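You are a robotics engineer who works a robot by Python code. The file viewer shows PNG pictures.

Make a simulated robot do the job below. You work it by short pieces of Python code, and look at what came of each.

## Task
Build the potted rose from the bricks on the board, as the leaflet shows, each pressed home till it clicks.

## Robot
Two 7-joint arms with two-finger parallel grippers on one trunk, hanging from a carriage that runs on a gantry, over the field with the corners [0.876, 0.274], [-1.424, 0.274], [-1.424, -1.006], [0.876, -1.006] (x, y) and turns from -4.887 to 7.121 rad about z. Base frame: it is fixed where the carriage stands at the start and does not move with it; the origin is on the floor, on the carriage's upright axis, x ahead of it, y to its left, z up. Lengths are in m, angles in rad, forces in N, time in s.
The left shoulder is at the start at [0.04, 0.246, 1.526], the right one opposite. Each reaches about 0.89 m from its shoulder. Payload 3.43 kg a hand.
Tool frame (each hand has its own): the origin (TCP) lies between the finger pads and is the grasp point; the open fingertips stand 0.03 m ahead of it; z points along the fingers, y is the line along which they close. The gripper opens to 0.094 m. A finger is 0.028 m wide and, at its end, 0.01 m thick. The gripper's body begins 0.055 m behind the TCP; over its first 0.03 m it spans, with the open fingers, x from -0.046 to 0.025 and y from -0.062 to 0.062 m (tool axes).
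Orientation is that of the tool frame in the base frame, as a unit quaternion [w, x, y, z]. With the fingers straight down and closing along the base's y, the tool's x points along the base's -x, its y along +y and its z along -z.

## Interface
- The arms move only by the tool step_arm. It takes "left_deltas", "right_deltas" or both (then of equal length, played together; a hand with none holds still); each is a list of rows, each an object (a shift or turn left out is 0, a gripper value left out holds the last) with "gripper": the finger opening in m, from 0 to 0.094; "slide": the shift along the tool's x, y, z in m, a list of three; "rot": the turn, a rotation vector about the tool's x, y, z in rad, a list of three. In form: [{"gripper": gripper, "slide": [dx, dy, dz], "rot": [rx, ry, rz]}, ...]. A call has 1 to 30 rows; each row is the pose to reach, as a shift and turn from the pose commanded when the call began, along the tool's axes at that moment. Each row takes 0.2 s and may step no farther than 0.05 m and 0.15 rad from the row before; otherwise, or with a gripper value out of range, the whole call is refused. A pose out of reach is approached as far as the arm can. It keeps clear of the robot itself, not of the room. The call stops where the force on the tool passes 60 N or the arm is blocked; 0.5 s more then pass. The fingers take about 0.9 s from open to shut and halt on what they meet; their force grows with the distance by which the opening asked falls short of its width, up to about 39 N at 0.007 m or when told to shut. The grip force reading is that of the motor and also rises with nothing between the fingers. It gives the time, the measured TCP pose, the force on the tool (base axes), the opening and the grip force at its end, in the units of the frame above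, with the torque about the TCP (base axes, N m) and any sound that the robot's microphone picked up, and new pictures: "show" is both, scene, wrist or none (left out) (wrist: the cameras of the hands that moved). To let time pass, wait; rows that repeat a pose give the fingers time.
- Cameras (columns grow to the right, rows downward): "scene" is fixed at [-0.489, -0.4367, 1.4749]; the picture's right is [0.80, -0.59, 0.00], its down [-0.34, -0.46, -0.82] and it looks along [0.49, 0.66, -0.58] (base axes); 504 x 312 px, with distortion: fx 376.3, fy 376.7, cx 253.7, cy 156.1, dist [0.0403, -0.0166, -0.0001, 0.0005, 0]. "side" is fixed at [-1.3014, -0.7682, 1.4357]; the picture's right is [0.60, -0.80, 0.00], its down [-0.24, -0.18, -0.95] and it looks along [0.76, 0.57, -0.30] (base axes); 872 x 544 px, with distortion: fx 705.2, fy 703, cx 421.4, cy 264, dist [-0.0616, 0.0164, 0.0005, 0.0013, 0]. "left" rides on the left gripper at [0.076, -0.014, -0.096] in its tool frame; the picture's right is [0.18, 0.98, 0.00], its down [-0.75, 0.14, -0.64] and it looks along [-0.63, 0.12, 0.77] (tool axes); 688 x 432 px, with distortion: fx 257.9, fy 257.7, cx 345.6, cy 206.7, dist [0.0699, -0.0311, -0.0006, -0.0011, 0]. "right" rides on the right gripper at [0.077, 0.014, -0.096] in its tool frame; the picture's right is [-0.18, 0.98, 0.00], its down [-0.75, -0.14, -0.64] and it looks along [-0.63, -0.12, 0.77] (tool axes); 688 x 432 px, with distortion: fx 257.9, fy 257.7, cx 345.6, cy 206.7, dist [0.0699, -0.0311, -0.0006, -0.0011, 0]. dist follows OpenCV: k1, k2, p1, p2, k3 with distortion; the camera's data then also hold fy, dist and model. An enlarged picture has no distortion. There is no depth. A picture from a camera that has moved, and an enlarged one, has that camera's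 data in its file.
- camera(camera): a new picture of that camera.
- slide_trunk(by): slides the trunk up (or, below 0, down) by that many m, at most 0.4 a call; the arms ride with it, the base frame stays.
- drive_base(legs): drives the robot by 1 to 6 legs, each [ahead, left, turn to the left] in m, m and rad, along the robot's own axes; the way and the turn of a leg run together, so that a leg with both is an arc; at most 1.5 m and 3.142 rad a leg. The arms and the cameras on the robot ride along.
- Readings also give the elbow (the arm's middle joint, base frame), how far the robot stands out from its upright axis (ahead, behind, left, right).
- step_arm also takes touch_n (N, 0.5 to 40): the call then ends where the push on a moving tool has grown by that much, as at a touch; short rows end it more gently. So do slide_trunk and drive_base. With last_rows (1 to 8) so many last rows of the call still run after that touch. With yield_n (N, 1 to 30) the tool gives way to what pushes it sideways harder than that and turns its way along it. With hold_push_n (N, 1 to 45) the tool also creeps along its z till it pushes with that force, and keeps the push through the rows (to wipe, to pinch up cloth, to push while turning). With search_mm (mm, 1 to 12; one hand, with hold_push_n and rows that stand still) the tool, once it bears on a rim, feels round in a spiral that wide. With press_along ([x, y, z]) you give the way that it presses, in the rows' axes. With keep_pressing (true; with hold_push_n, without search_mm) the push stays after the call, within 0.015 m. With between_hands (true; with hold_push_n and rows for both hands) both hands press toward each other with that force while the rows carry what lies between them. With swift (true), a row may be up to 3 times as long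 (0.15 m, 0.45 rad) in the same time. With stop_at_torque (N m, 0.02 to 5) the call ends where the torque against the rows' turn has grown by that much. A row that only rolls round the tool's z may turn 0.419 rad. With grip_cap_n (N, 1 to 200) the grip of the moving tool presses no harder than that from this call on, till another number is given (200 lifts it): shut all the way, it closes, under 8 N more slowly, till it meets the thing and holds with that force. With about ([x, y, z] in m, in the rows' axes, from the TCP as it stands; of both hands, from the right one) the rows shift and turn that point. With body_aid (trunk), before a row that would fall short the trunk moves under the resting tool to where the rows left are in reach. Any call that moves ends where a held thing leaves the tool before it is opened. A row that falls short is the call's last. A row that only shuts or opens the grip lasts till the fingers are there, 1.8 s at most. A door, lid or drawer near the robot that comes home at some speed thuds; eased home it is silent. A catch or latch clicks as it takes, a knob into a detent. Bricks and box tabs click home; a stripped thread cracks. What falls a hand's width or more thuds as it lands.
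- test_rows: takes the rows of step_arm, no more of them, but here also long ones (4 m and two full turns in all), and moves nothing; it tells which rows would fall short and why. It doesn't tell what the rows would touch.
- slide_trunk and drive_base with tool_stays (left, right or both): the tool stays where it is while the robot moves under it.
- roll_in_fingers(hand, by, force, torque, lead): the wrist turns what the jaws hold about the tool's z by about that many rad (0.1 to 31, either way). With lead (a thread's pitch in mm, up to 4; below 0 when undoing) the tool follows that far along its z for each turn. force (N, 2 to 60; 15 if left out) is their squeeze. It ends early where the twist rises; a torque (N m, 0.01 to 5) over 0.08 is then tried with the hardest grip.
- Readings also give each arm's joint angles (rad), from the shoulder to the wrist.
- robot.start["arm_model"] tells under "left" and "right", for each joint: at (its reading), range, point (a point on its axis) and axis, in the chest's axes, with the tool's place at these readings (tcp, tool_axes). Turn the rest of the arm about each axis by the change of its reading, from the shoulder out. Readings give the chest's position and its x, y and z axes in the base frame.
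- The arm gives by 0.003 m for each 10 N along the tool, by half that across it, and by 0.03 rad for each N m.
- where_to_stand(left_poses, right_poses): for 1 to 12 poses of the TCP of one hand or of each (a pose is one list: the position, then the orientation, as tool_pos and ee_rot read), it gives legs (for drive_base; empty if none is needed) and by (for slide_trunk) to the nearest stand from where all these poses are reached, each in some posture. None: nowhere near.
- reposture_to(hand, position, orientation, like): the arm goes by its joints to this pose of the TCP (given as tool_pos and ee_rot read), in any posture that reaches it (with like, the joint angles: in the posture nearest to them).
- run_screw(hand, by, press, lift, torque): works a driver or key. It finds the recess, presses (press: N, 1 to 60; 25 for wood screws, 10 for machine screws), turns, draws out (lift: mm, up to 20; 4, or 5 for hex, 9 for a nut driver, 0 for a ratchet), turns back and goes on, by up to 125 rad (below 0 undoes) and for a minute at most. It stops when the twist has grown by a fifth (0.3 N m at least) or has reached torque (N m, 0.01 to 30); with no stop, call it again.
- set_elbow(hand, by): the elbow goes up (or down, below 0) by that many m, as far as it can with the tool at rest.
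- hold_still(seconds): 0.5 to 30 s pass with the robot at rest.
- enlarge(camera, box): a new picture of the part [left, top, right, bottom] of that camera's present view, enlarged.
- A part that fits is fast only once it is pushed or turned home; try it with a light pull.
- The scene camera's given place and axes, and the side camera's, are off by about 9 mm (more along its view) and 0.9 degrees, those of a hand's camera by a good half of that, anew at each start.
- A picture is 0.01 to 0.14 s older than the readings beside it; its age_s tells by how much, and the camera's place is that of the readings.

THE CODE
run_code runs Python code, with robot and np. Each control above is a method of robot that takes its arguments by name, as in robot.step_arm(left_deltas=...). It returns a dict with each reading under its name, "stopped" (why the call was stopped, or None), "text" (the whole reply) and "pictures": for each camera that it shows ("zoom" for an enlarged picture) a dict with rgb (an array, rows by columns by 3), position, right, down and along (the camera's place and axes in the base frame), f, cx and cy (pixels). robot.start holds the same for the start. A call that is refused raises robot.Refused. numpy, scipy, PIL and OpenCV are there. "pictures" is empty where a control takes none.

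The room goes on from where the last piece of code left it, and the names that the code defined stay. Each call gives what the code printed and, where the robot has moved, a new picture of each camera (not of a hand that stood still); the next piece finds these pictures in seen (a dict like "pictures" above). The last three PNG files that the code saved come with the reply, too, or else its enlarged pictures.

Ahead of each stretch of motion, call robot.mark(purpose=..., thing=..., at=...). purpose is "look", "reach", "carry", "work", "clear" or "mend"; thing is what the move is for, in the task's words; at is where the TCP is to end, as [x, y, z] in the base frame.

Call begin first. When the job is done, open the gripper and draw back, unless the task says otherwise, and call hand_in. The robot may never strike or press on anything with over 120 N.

Request:
begin()

```text
The code runs in /workdir/runs/start0.
time: 0.0
left_tool_pos: [0.3062, 0.4486, 1.0571]
left_ee_rot: [0.0, -0.001, 1.0, 0.0]
left_wrist_force: [0.5, 0.2, 1.0]
left_ft_torque: [-0.03, 0.02, 0.01]
left_grip_width: 0.0937
left_gripper_force: 0.0
left_joint angles: [-0.12, -0.106, 0.66, 1.986, -0.035, -1.826, -0.632]
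left_elbow: [0.0219, 0.2279, 1.1871]
right_tool_pos: [0.3855, 0.0693, 1.0614]
right_ee_rot: [0.0, -0.001, 1.0, 0.0]
right_wrist_force: [-0.9, 0.0, -0.7]
right_ft_torque: [-0.03, 0.02, -0.02]
right_grip_width: 0.094
right_gripper_force: 0.0
right_joint angles: [0.176, -0.155, -0.733, 1.552, 0.016, -1.785, 0.731]
right_elbow: [0.1224, -0.1736, 1.2043]
trunk travel left (down, up): [-0.679, 0.102]
robot x, y, heading: [0.0, 0.0013, 0.003]
stands out: [0.44, 0.094, 0.511, 0.312]
chest position: [0.0005, -0.0006, 1.526]
chest axes: [[1.0, 0.0, 0.0], [0.0, 1.0, 0.0], [0.0, 0.0, 1.0]]
at 0 s; pictures: scene, right, left, side
```

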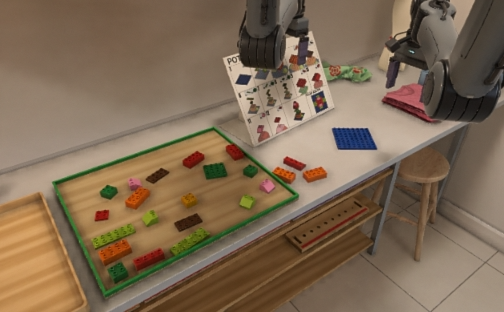

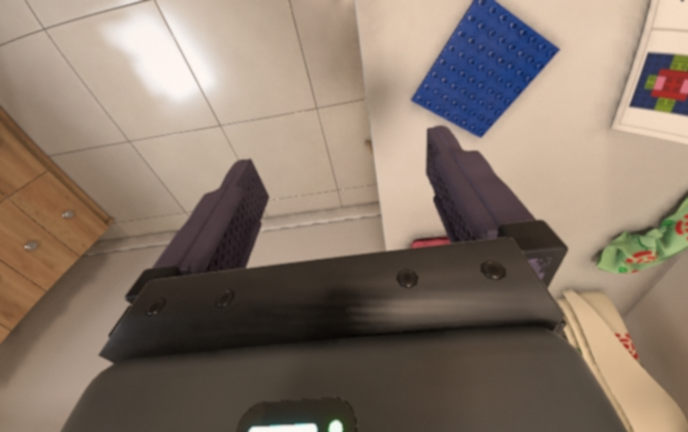

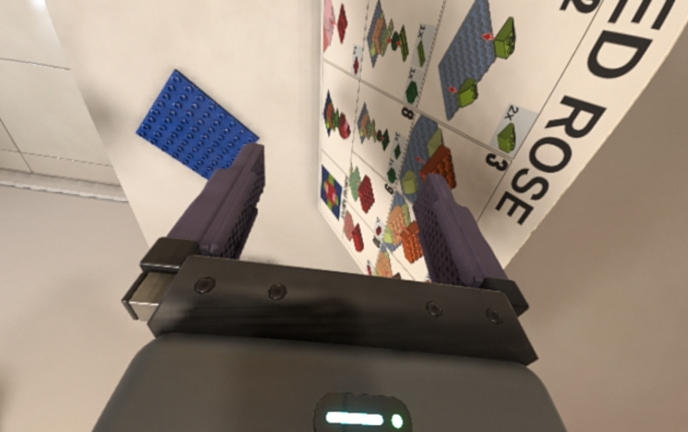

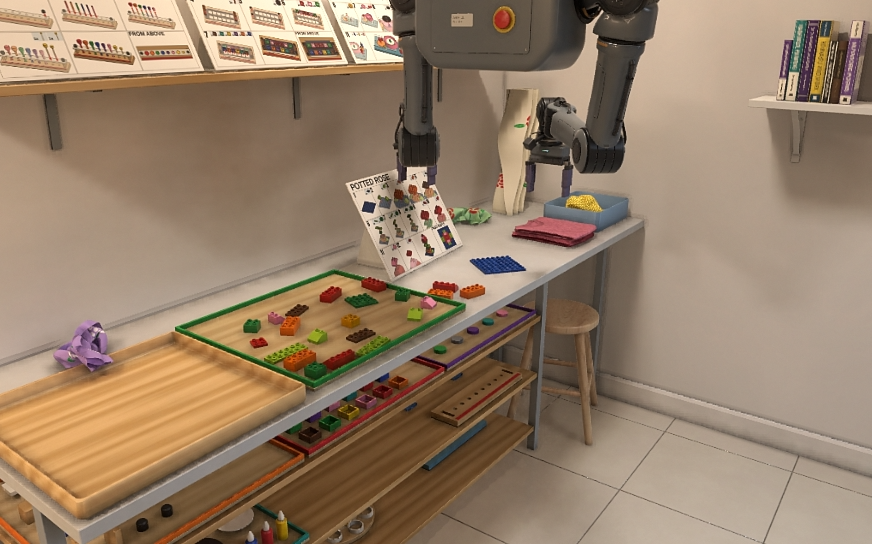

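```python
from PIL import Image
import cv2
print(robot.start.keys())
print({k:{kk:vv for kk,vv in v.items() if kk!='rgb'} for k,v in robot.start['pictures'].items()})
print(robot.start['arm_model'])
def save(p,name,scale=1):
    im=Image.fromarray(p['rgb'] if isinstance(p,dict) else p)
    if scale!=1: im=im.resize((int(im.width*scale),int(im.height*scale)),Image.LANCZOS)
    im.save(name)
r=robot.enlarge(camera='scene',box=[215,25,345,155]); z1=r['pictures']['zoom']; print(z1['rgb'].shape,{k:v for k,v in z1.items() if k!='rgb'})
save(z1,'a.png')
r=robot.enlarge(camera='side',box=[335,160,475,290]); z2=r['pictures']['zoom']; save(z2,'b.png')
r=robot.enlarge(camera='scene',box=[45,115,335,305]); z3=r['pictures']['zoom']; save(z3,'c.png')
```

```text
dict_keys(['stopped', 'text', 'time', 'left_tool_pos', 'left_ee_rot', 'left_wrist_force', 'left_ft_torque', 'left_grip_width', 'left_gripper_force', 'left_joint angles', 'left_elbow', 'right_tool_pos', 'right_ee_rot', 'right_wrist_force', 'right_ft_torque', 'right_grip_width', 'right_gripper_force', 'right_joint angles', 'right_elbow', 'trunk travel left (down, up)', 'robot x, y, heading', 'stands out', 'chest position', 'chest axes', 'pictures', 'arm_model'])
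{'scene': {'position': array([-0.489 , -0.4367,  1.4749]), 'right': array([ 0.8039, -0.5947,  0.    ]), 'down': array([-0.3423, -0.4627, -0.8178]), 'along': array([ 0.4863,  0.6575, -0.5755]), 'f': 376.3, 'cx': 253.7, 'cy': 156.1, 'fy': 376.7, 'dist': array([ 0.0403, -0.0166, -0.0001,  0.0005,  0.    ]), 'model': 'radial', 'age_s': 0.026}, 'right': {'position': array([0.3109, 0.0834, 1.1577]), 'right': array([1.848e-01, 9.828e-01, 4.000e-04]), 'down': array([ 0.7526, -0.1417,  0.6431]), 'along': array([ 0.6321, -0.1185, -0.7658]), 'f': 257.9, 'cx': 345.6, 'cy': 206.7, 'fy': 257.7, 'dist': array([ 0.0699, -0.0311, -0.0006, -0.0011,  0.    ]), 'model': 'radial', 'age_s': 0.026}, 'left': {'position': array([0.2304, 0.4351, 1.1538]), 'right': array([-1.842e-01,  9.829e-01,  7.000e-04]), 'down': array([0.7546, 0.141 , 0.6409]), 'along': array([ 0.6299,  0.1186, -0.7676]), 'f': 257.9, 'cx': 345.6, 'cy': 206.7, 'fy': 257.7, 'dist': array([ 0.0699, -0.0311, -0.0006, -0.0011,  0.    ]), 'model': 'radial', 'age_s': 0.023}, 'side': {'position': array([-1.3014, -0.7682,  1.4357]), 'right': array([ 0.602 , -0.7985,  0.    ]), 'down': array([-0.2426, -0.1829, -0.9527]), 'along': array([ 0.7607,  0.5736, -0.3038]), 'f': 705.2, 'cx': 421.4, 'cy': 264.0, 'fy': 703.0, 'dist': array([-0.0616,  0.0164,  0.0005,  0.0013,  0.    ]), 'model': 'radial', 'age_s': 0.048}}
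{'left': {'at': [-0.12113, -0.10559, 0.65904, 1.98549, -0.03473, -1.82544, -0.63251], 'range': [[-1.15192, 2.96706], [-0.40143, 2.56563], [-2.56563, 2.56563], [0.03491, 2.51327], [-1.46608, 1.46608], [-2.00713, 2.00713], [-3.00197, 3.00197]], 'point': [[0.04, 0.1732, 0.0], [0.04, 0.2462, 0.0], [0.0278, 0.2355, -0.1003], [0.0236, 0.2295, -0.3394], [0.2449, 0.4039, -0.2985], [0.3059, 0.4486, -0.2788], [0.3059, 0.4486, -0.3338]], 'axis': [[0.0, -1.0, 0.0], [0.9927, 0.0, -0.1209], [0.1202, 0.1054, 0.9871], [0.6179, -0.7862, 0.0087], [-0.203, -0.1488, 0.9678], [0.5912, -0.8065, 0.0], [0.0001, 0.0001, 1.0]], 'slides': [False, False, False, False, False, False, False], 'tcp': [0.3059, 0.4486, -0.4688], 'tool_axes': [[-1.0, 0.0, 0.0001], [0.0, 1.0, -0.0001], [-0.0001, -0.0001, -1.0]]}, 'right': {'at': [0.17558, -0.15533, -0.73286, 1.5523, 0.01623, -1.78634, 0.73042], 'range': [[-1.15192, 2.96706], [-0.40143, 2.56563], [-2.56563, 2.56563], [0.03491, 2.51327], [-1.46608, 1.46608], [-2.00713, 2.00713], [-3.00197, 3.00197]], 'point': [[0.04, -0.1732, 0.0], [0.04, -0.2462, 0.0], [0.0575, -0.2305, -0.0989], [0.1208, -0.1731, -0.3223], [0.3287, 0.0192, -0.2923], [0.3856, 0.0702, -0.2756], [0.3856, 0.0702, -0.3306]], 'axis': [[0.0, -1.0, 0.0], [-0.9846, 0.0, -0.1747], [0.1726, 0.1547, -0.9728], [0.6788, -0.7343, 0.0037], [0.1594, 0.1425, -0.9769], [0.6671, -0.745, 0.0002], [0.0002, -0.0001, -1.0]], 'slides': [False, False, False, False, False, False, False], 'tcp': [0.3856, 0.0701, -0.4656], 'tool_axes': [[-1.0, 0.0002, -0.0002], [0.0002, 1.0, -0.0001], [0.0002, -0.0001, -1.0]]}}
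(313, 504, 3) {'position': array([-0.489 , -0.4367,  1.4749]), 'right': array([ 0.8039, -0.5947,  0.    ]), 'down': array([-0.3423, -0.4627, -0.8178]), 'along': array([ 0.4863,  0.6575, -0.5755]), 'f': 910.5, 'cx': 188.5, 'cy': 315.2, 'age_s': 0.026}
at 0 s; pictures: a.png, b.png, c.png
```

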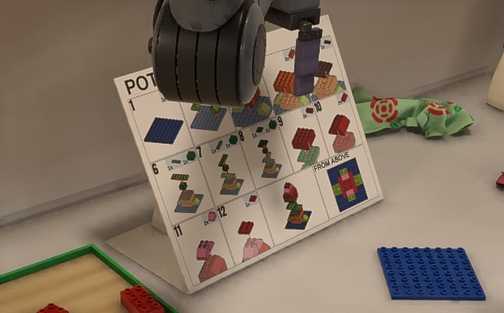

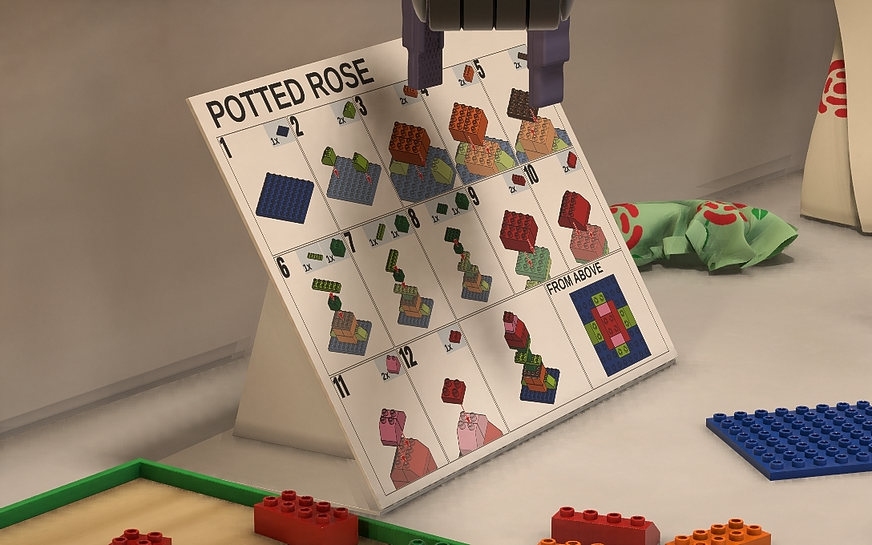

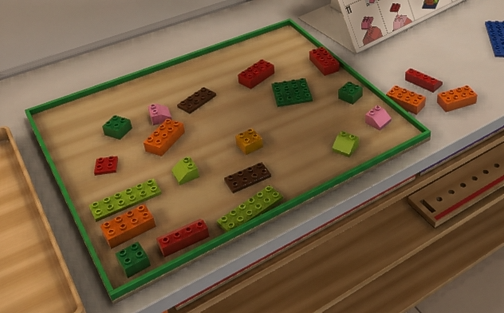

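```python
def zoom(cam,box,name=None,scale=1):
    r=robot.enlarge(camera=cam,box=[int(b) for b in box]); z=r['pictures']['zoom']
    if name: save(z,name,scale)
    return z
z=zoom('side',[360,170,440,220],'a.png',1.3);print(z['f'])
z=zoom('left',[310,0,560,160],'b.png',1.3)
z=zoom('left',[300,80,500,290],'c.png',1.3)
```

```text
7633.9
at 0 s; pictures: a.png, b.png, c.png
```

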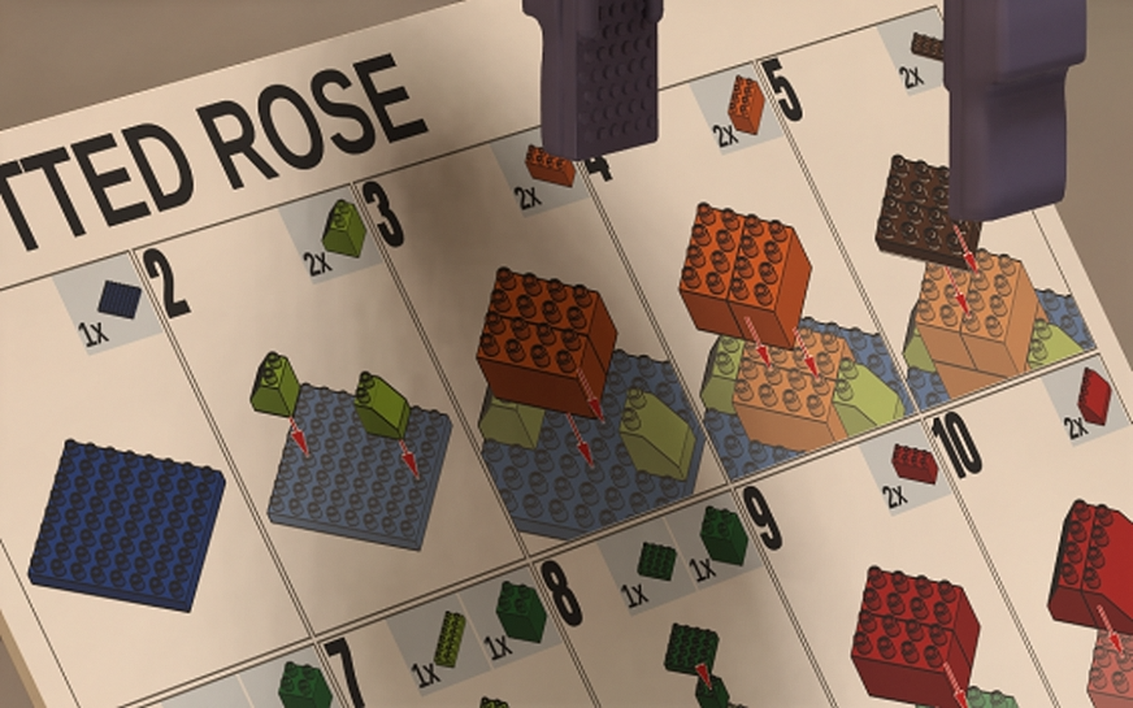

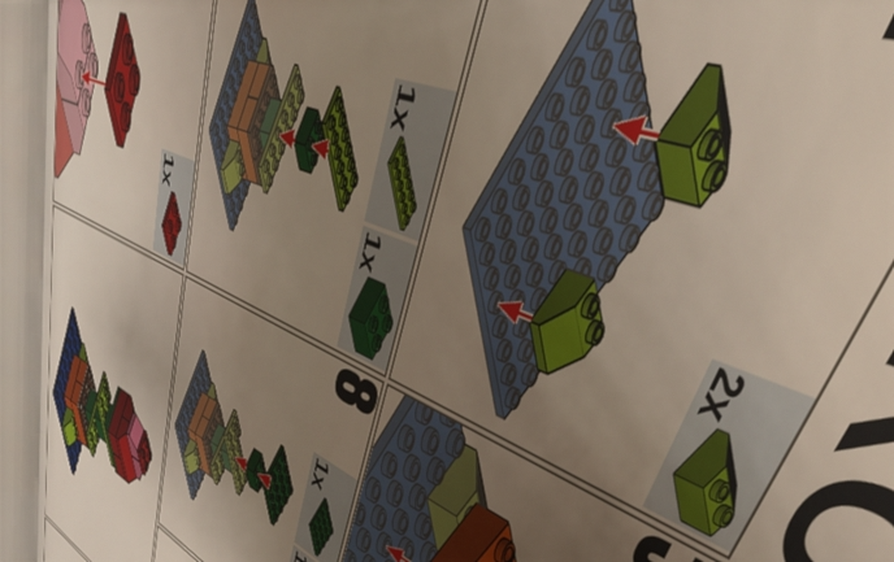

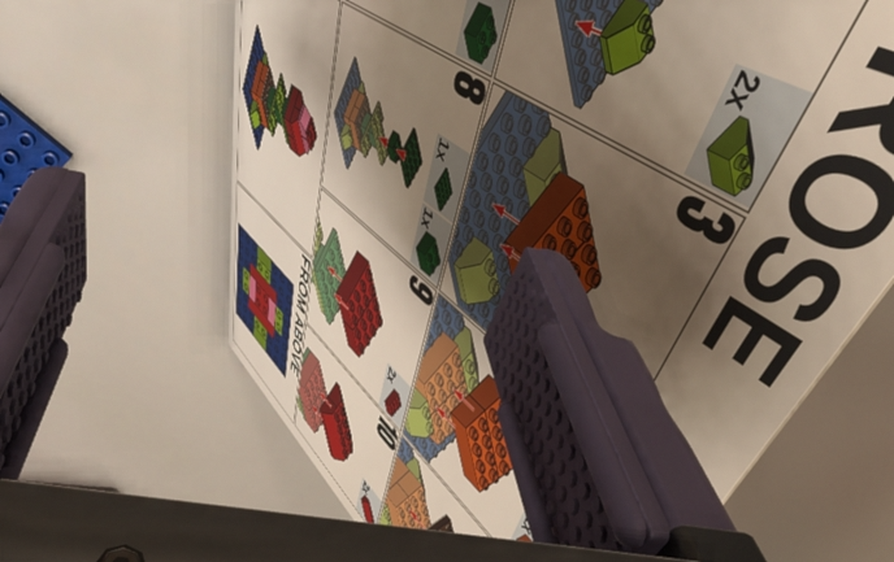

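```python
def ray(p,u,v):
    if 'dist' in p:
        K=np.array([[p['f'],0,p['cx']],[0,p.get('fy',p['f']),p['cy']],[0,0,1]])
        xy=cv2.undistortPoints(np.array([[[u,v]]],float),K,np.array(p['dist']))[0,0]
    else: xy=[(u-p['cx'])/p['f'],(v-p['cy'])/p['f']]
    d=p['right']*xy[0]+p['down']*xy[1]+p['along']
    return np.array(p['position'],float),d/np.linalg.norm(d)
def proj(p,X):
    X=np.atleast_2d(X)-p['position']
    x=X@p['right']/(X@p['along']); y=X@p['down']/(X@p['along'])
    if 'dist' in p:
        k1,k2,p1,p2,k3=p['dist']; r2=x*x+y*y; g=1+k1*r2+k2*r2*r2+k3*r2**3
        x,y=x*g+2*p1*x*y+p2*(r2+2*x*x), y*g+p1*(r2+2*y*y)+2*p2*x*y
    return np.stack([x*p['f']+p['cx'],y*p.get('fy',p['f'])+p['cy']],-1)
def onz(p,u,v,z):
    o,d=ray(p,u,v); return o+d*(z-o[2])/d[2]
def tri(obs):
    A=np.zeros((3,3));b=np.zeros(3);R=[]
    for p,u,v in obs:
        o,d=ray(p,u,v);M=np.eye(3)-np.outer(d,d);A+=M;b+=M@o;R.append((o,M))
    X=np.linalg.solve(A,b);return X,[round(float(np.linalg.norm(M@(X-o))),4) for o,M in R]
# leaflet corners
print('TL',tri([(z1,114,78),(z2,187,97)]))
print('BL',tri([(z1,191,293),(z2,382,513)]))
print('BR',tri([(z1,383,200),(z2,677,359)]))
print('plate corner',tri([(z1,377,250),(z2,707,421)]),tri([(z1,391,296),(z2,770,474)]))
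```

```text
TL (array([0.12089938, 0.56230205, 1.04729861]), [0.01, 0.01])
BL (array([0.12662408, 0.4012457 , 0.7882053 ]), [0.0093, 0.0093])
BR (array([0.5177128 , 0.42331031, 0.79969372]), [0.0128, 0.0128])
plate corner (array([0.3942382 , 0.31633112, 0.8019689 ]), [0.0112, 0.0112]) (array([0.32164411, 0.21933639, 0.80203926]), [0.0094, 0.0094])
at 0 s; pictures: none, as the robot has not moved
```

```python
side0=robot.start['pictures']['side']
tiles=[]
for x0 in (340,385,425):
    for y0 in (160,195,230,250):
        tiles.append(zoom('side',[x0,y0,x0+64,y0+40]))
print(tiles[0]['f'],tiles[0]['rgb'].shape)
def norm_xy(p,u,v): return [(u-p['cx'])/p['f'],(v-p['cy'])/p['f']]
# grid corners on z2 : TL(216,135), BL(389,496), BR(667,351), TR?
zz=z2
src=np.float32([norm_xy(zz,216,135),norm_xy(zz,389,496),norm_xy(zz,668,351),norm_xy(zz,541,46)])
W,H=2500,1740
dst=np.float32([[0,0],[0,H],[W,H],[W,0]])
Hm=cv2.getPerspectiveTransform(dst,src)
uu,vv=np.meshgrid(np.arange(-50,W+100),np.arange(-100,H+50))
P=np.stack([uu,vv,np.ones_like(uu)],-1)@Hm.T; P=P[...,:2]/P[...,2:]
acc=np.zeros(uu.shape+(3,));wt=np.zeros(uu.shape)
for t in tiles:
    mx=(P[...,0]*t['f']+t['cx']).astype('f4');my=(P[...,1]*t['f']+t['cy']).astype('f4')
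    h,w=t['rgb'].shape[:2]
    m=np.clip(np.minimum(np.minimum(mx,w-1-mx),np.minimum(my,h-1-my)),0,None)
    acc+=cv2.remap(t['rgb'],mx,my,cv2.INTER_CUBIC)*m[...,None];wt+=m
leaf=(acc/np.maximum(wt,1e-6)[...,None]).astype('u1')
save(leaf,'a.png',0.6)
```

```text
9522.1 (545, 872, 3)
at 0 s; pictures: a.png
```

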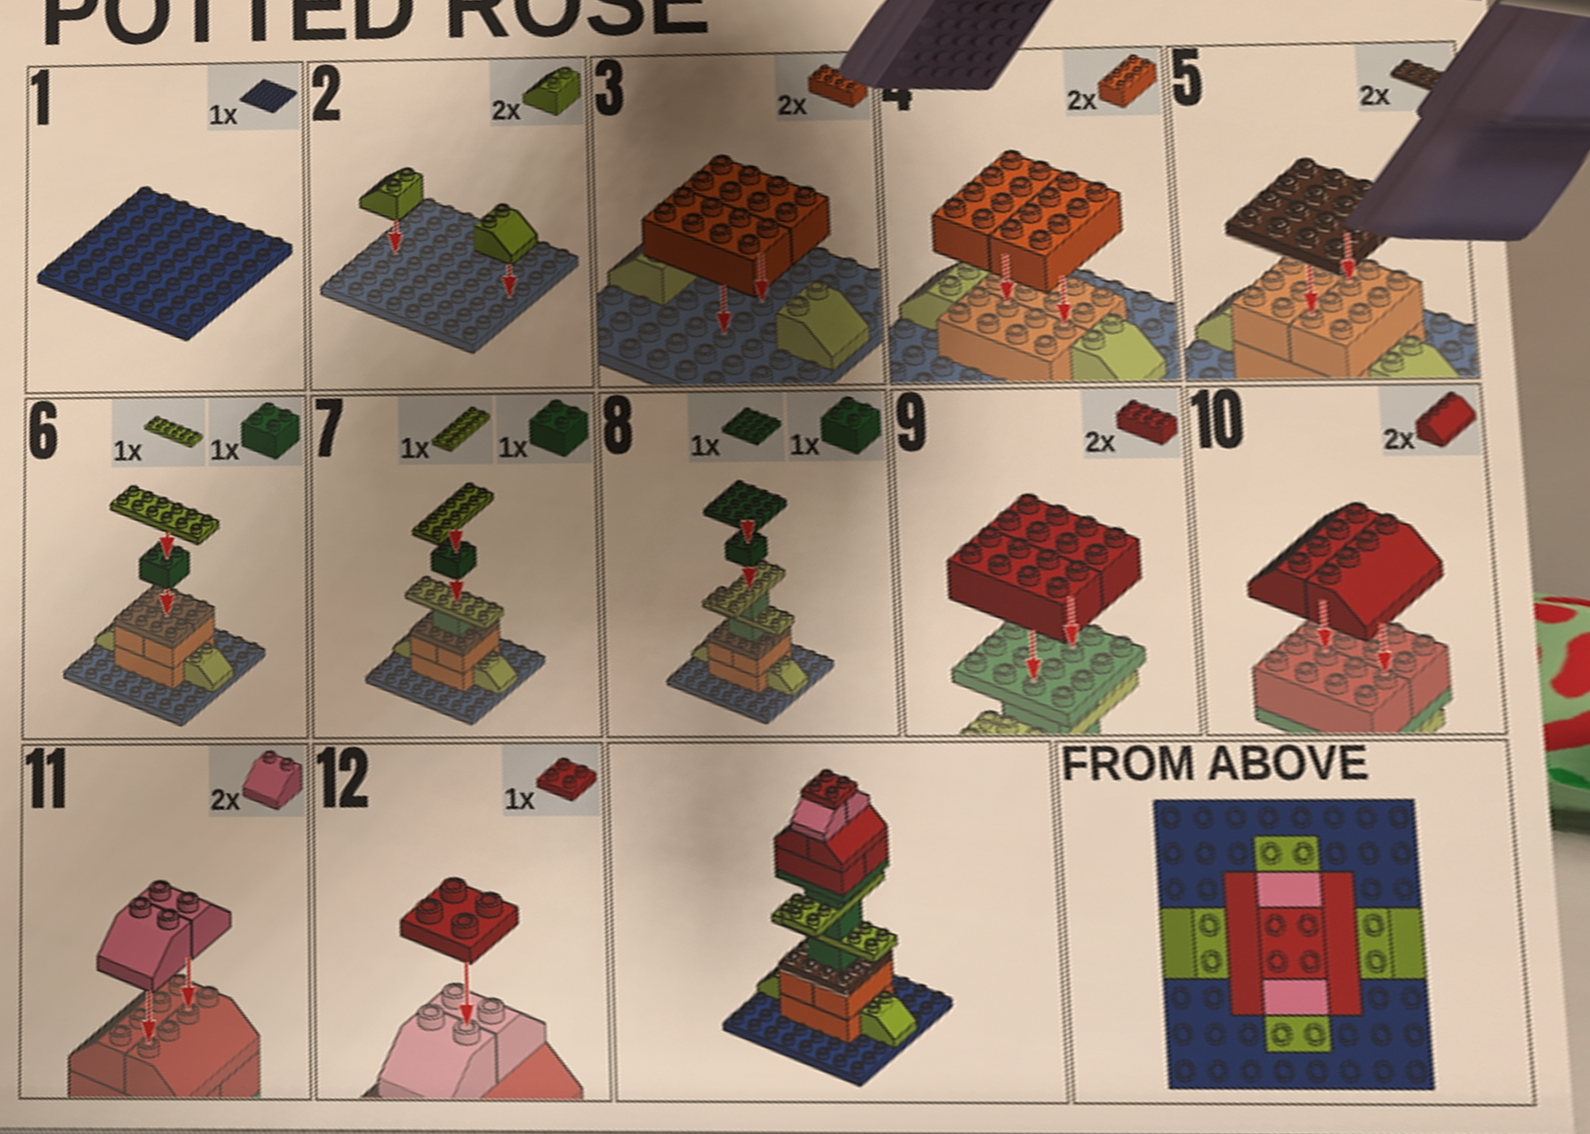

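```python
save(leaf[80:660,480:1490],'a.png',1.5)
save(leaf[60:660,1450:2480],'b.png',1.5)
save(leaf[640:1240,30:1500],'c.png',1.1)
```

```text
at 0 s; pictures: a.png, b.png, c.png
```

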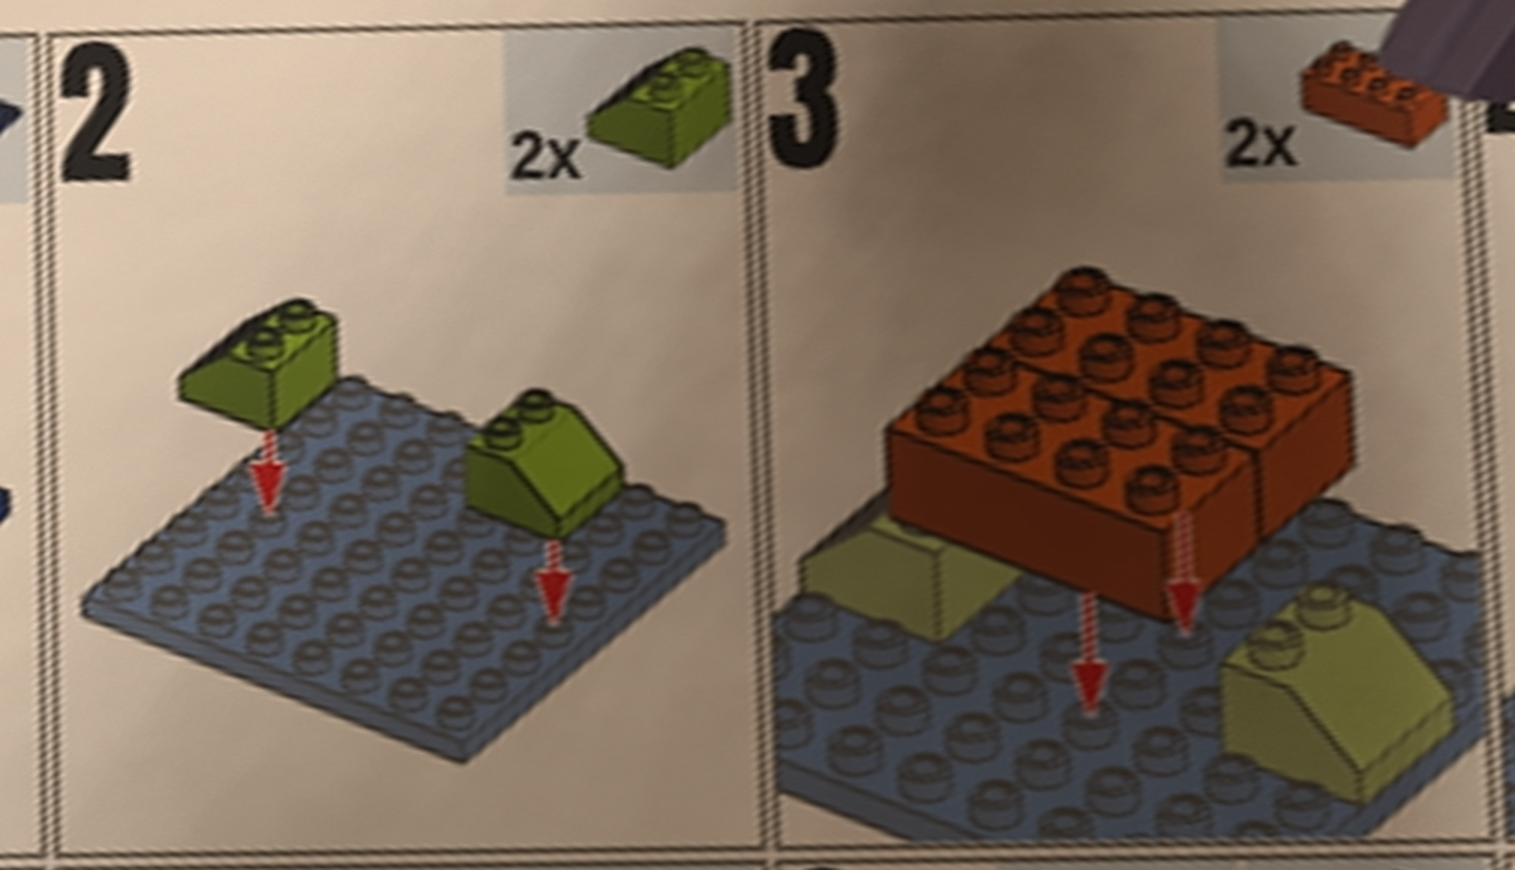

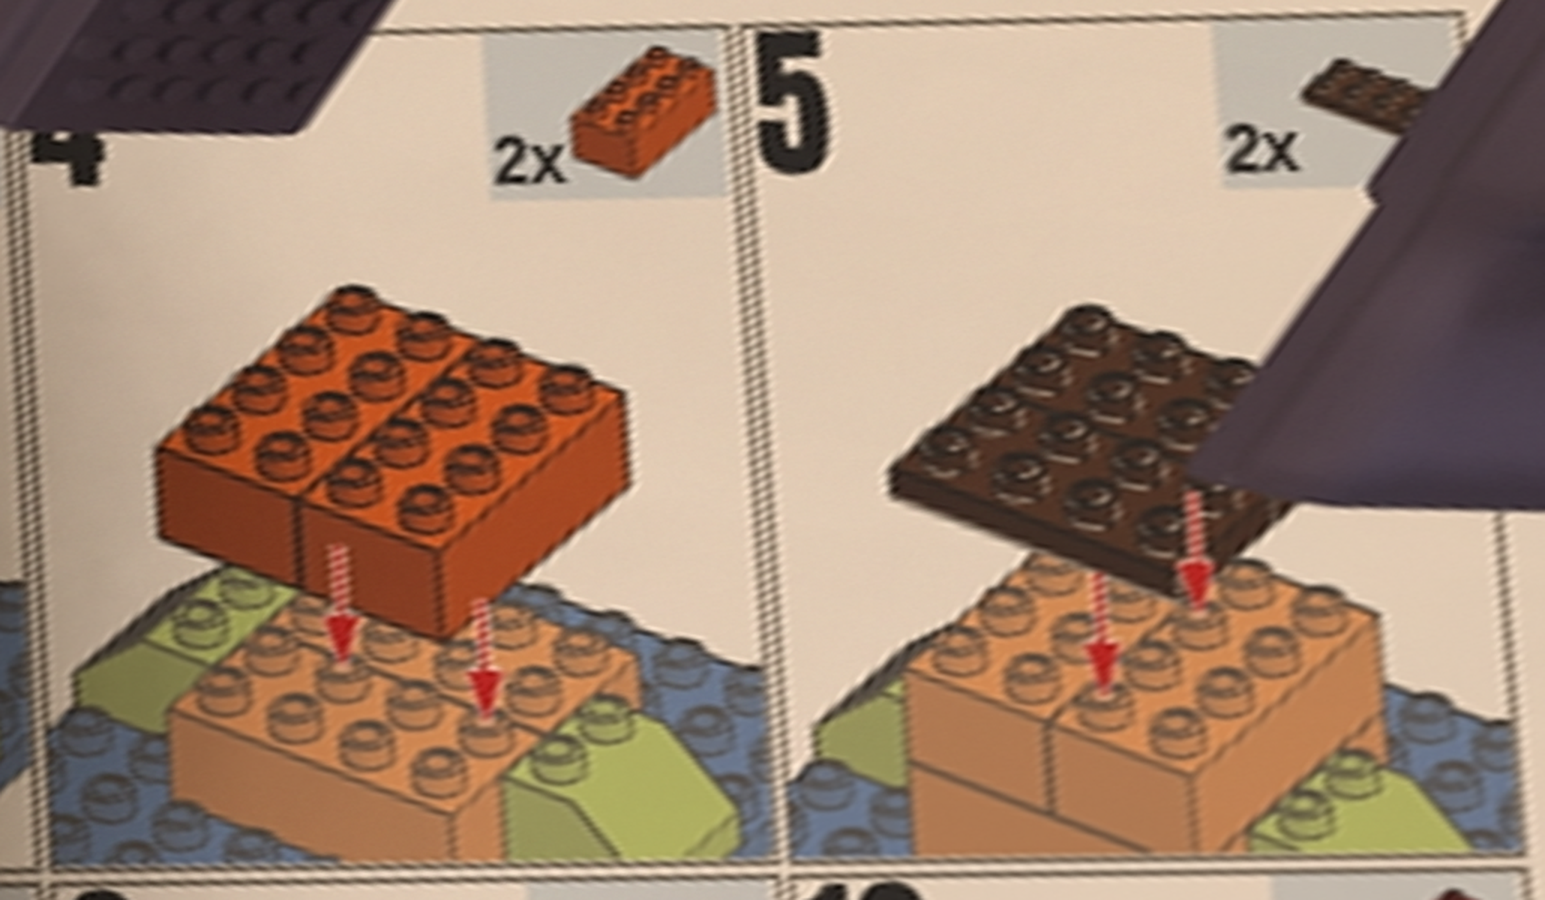

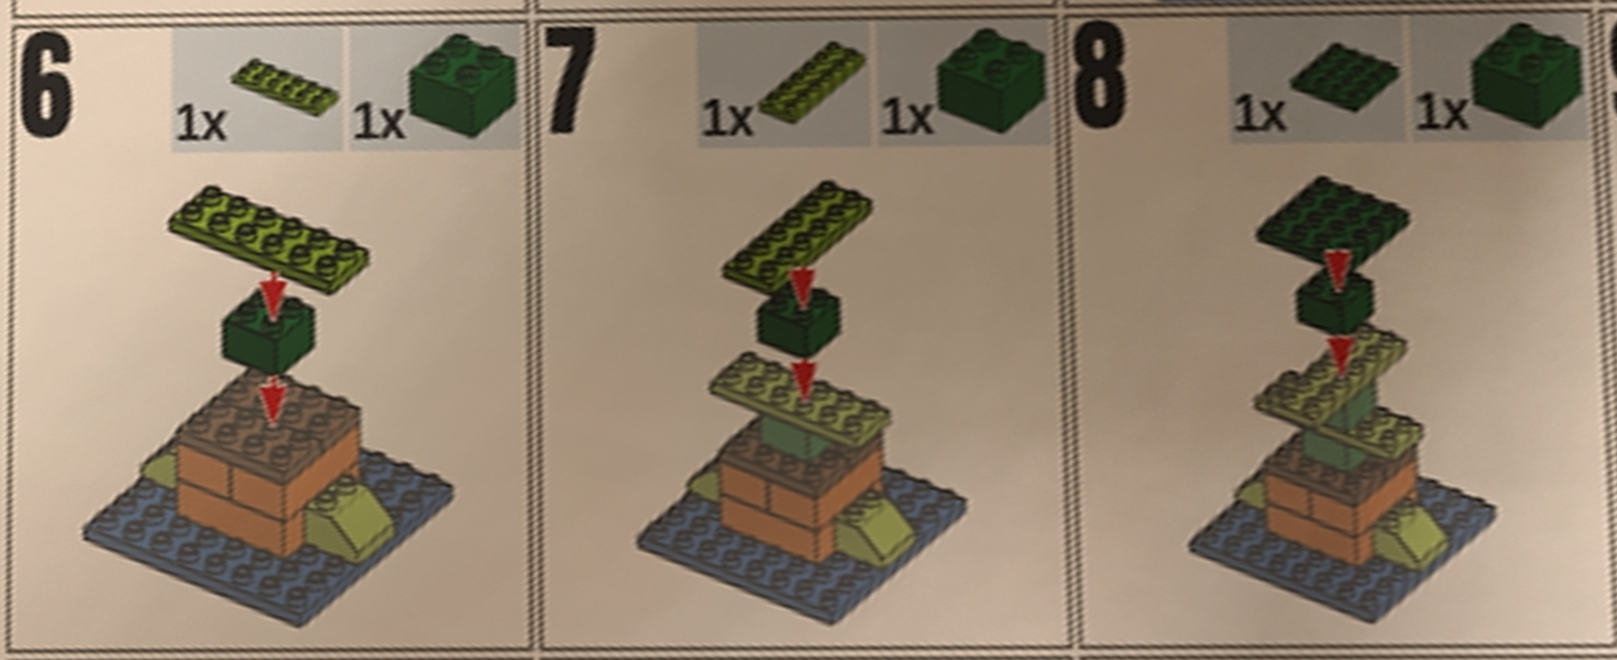

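```python
save(leaf[640:1240,1480:2520],'a.png',1.5)
save(leaf[1230:1850,30:1030],'b.png',1.5)
save(leaf[1230:1850,1100:2500],'c.png',1.15)
```

```text
at 0 s; pictures: a.png, b.png, c.png
```

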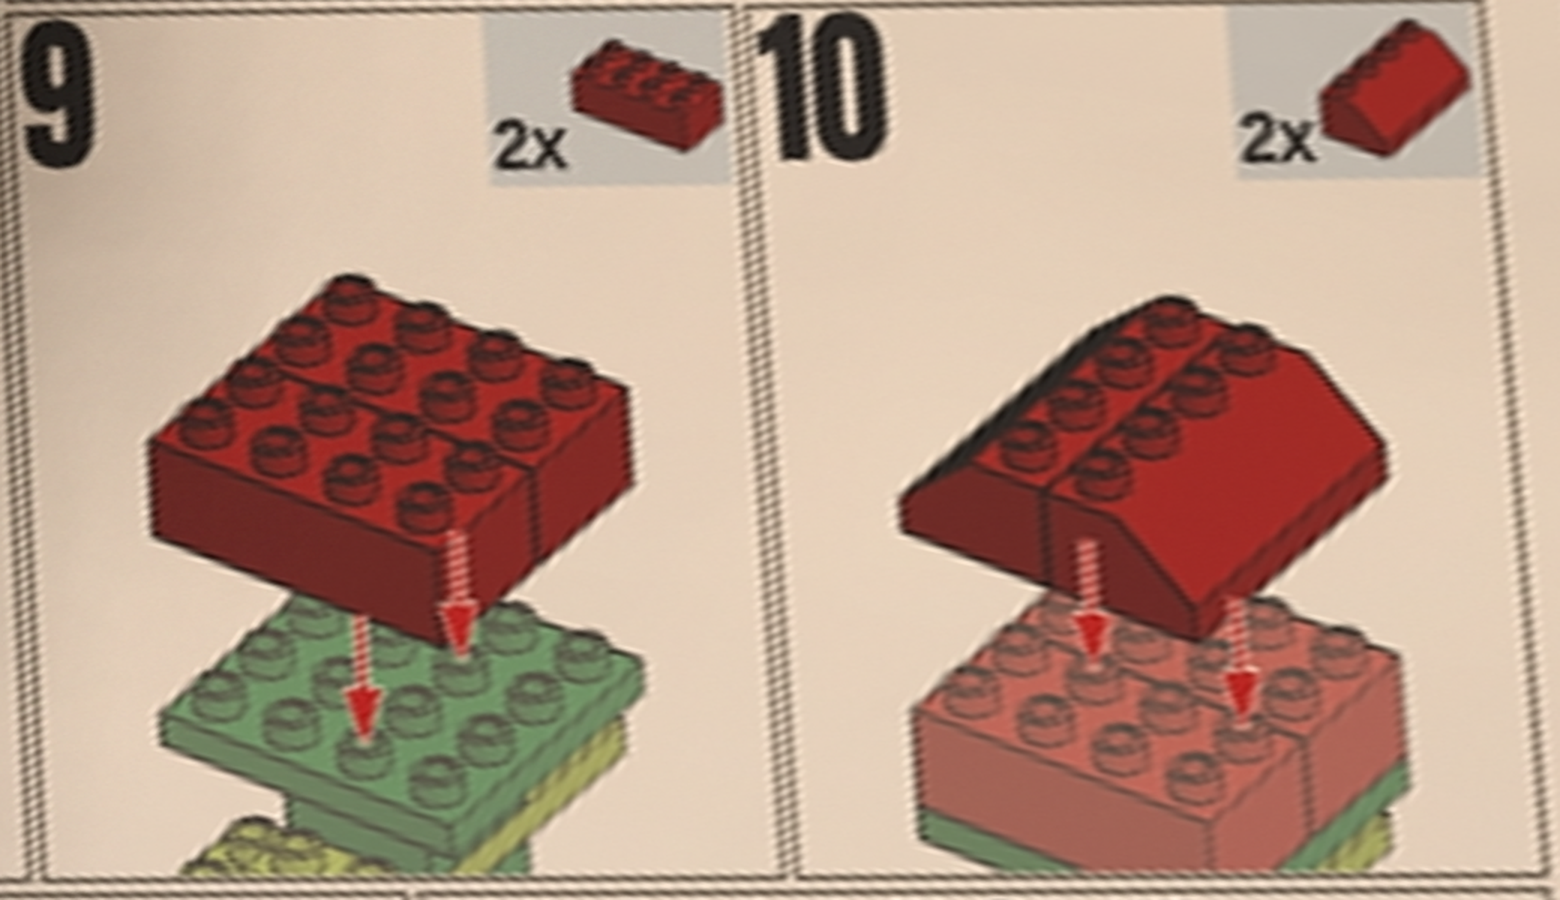

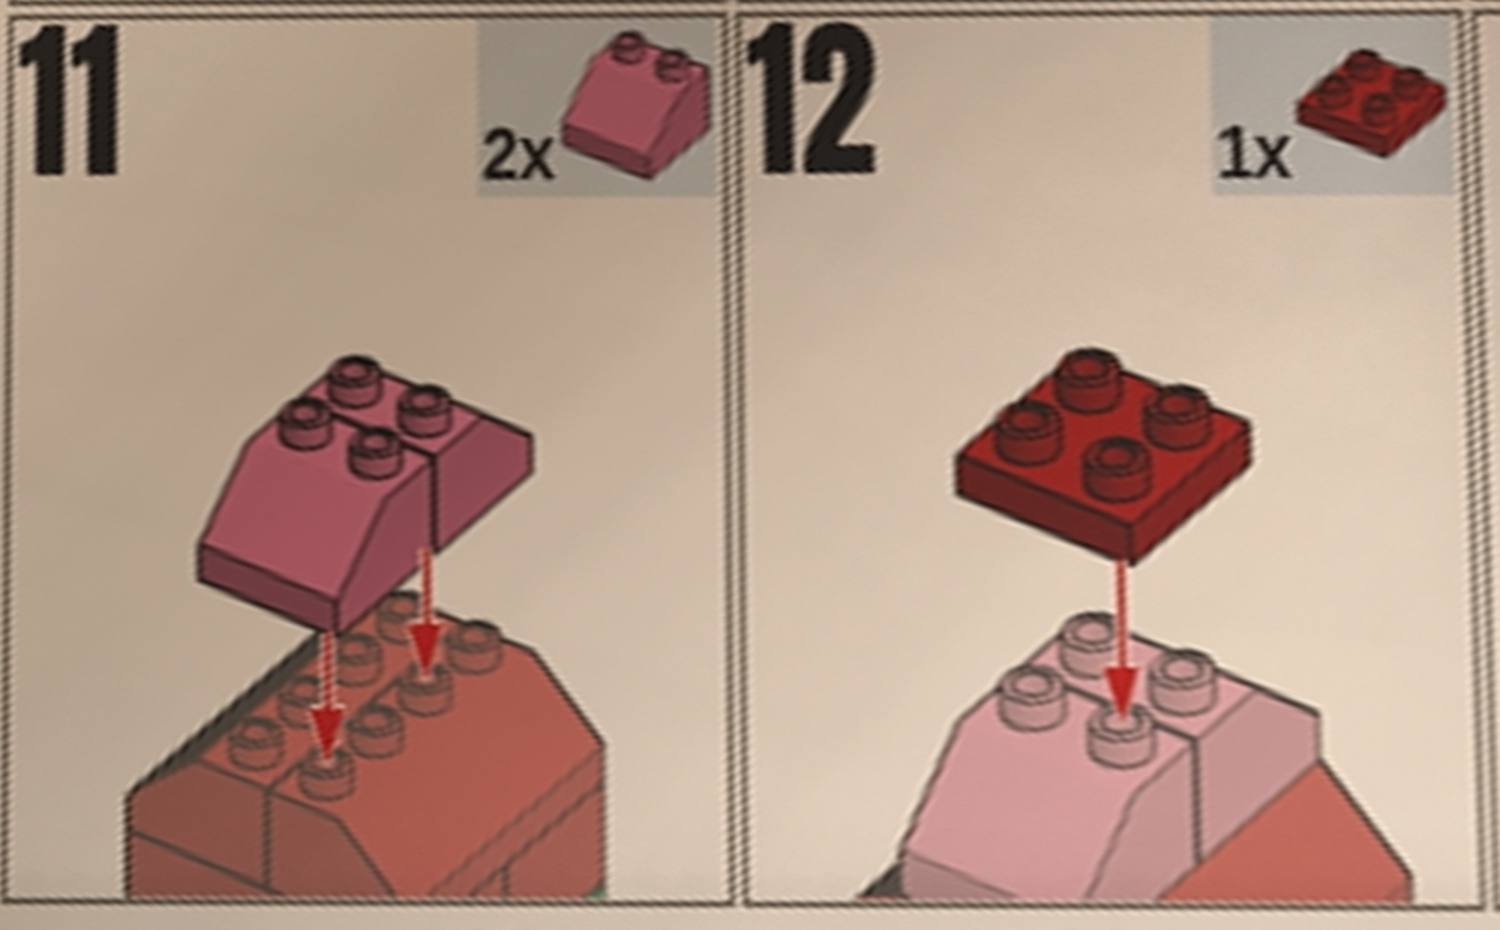

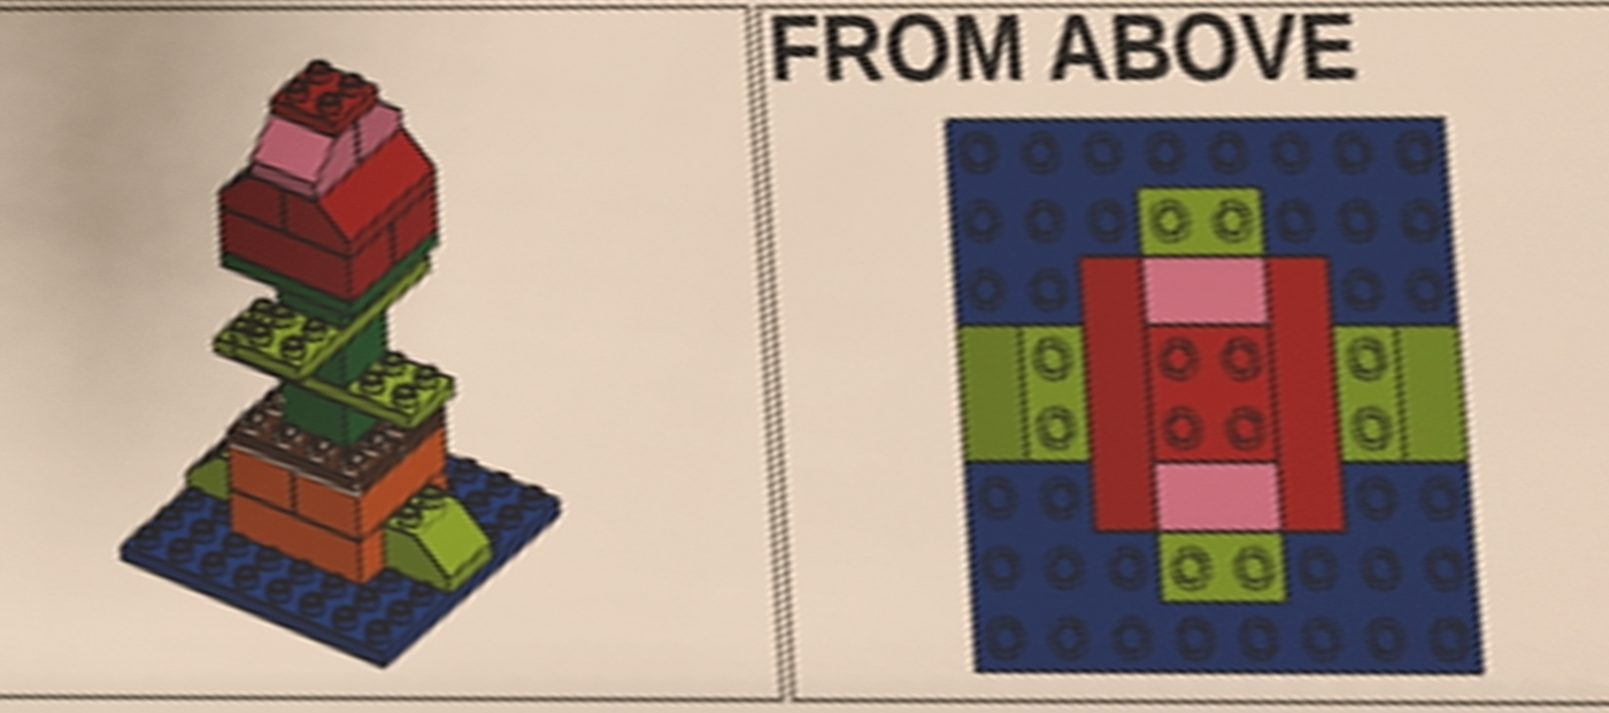

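```python
zs1=zoom('scene',[80,195,220,285],'a.png',2.6)
zs2=zoom('scene',[85,140,235,230],'b.png',2.6)
zs3=zoom('scene',[215,120,385,215],'c.png',2.6)
```

```text
at 0 s; pictures: a.png, b.png, c.png
```

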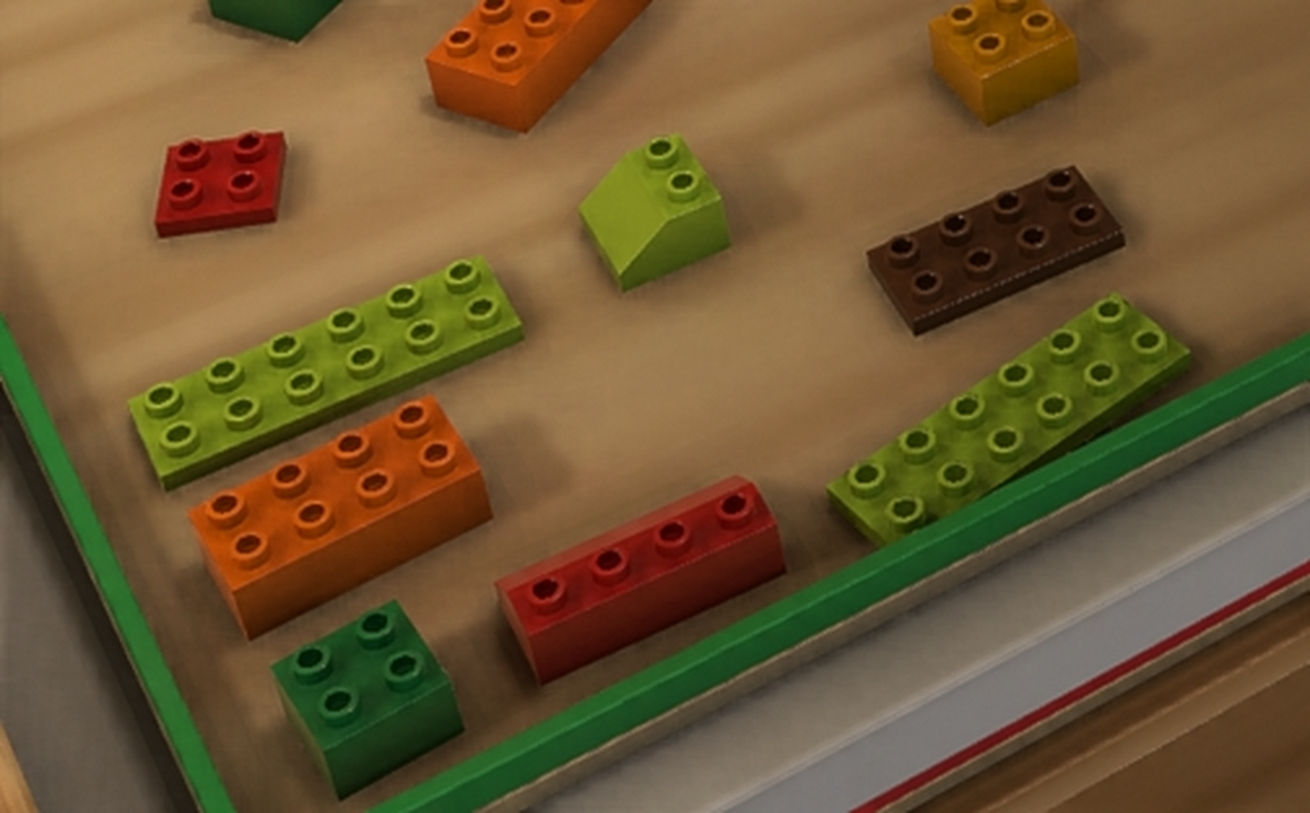

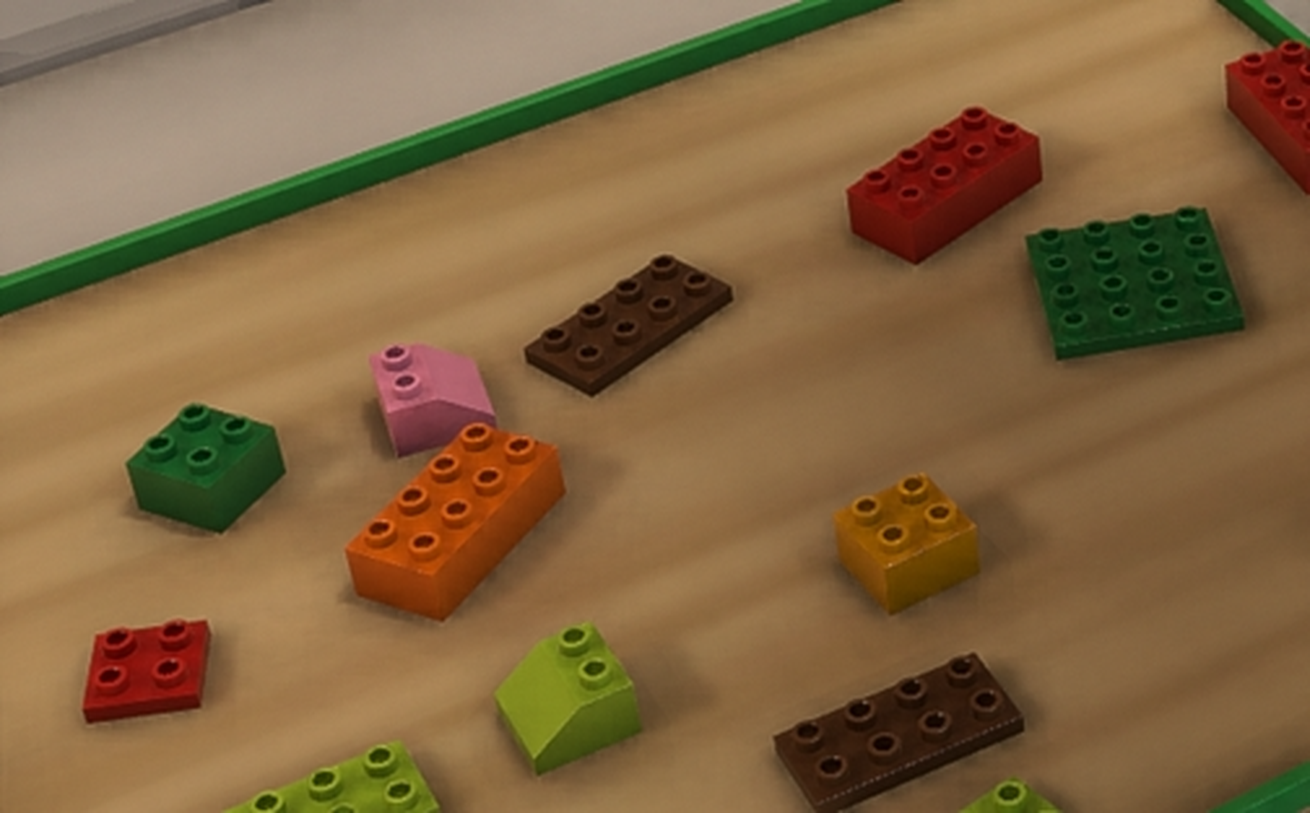

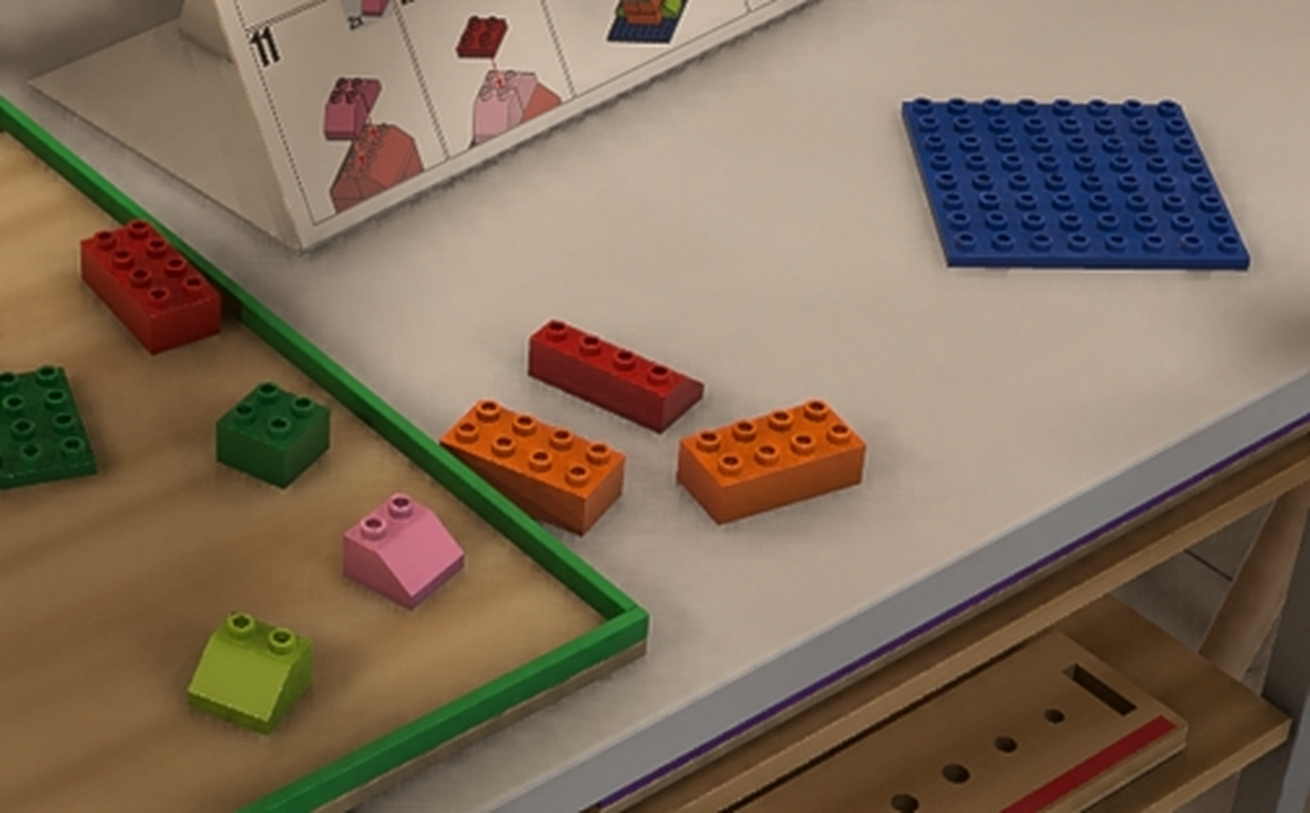

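```python
zd1=zoom('side',[230,295,400,390],'a.png',1.6)
zd2=zoom('side',[310,245,535,330],'b.png',1.6)
zr0=zoom('right',[395,0,575,145],'c.png',1.6)
zl0=zoom('left',[120,60,280,190])
```

```text
at 0 s; pictures: a.png, b.png, c.png
```

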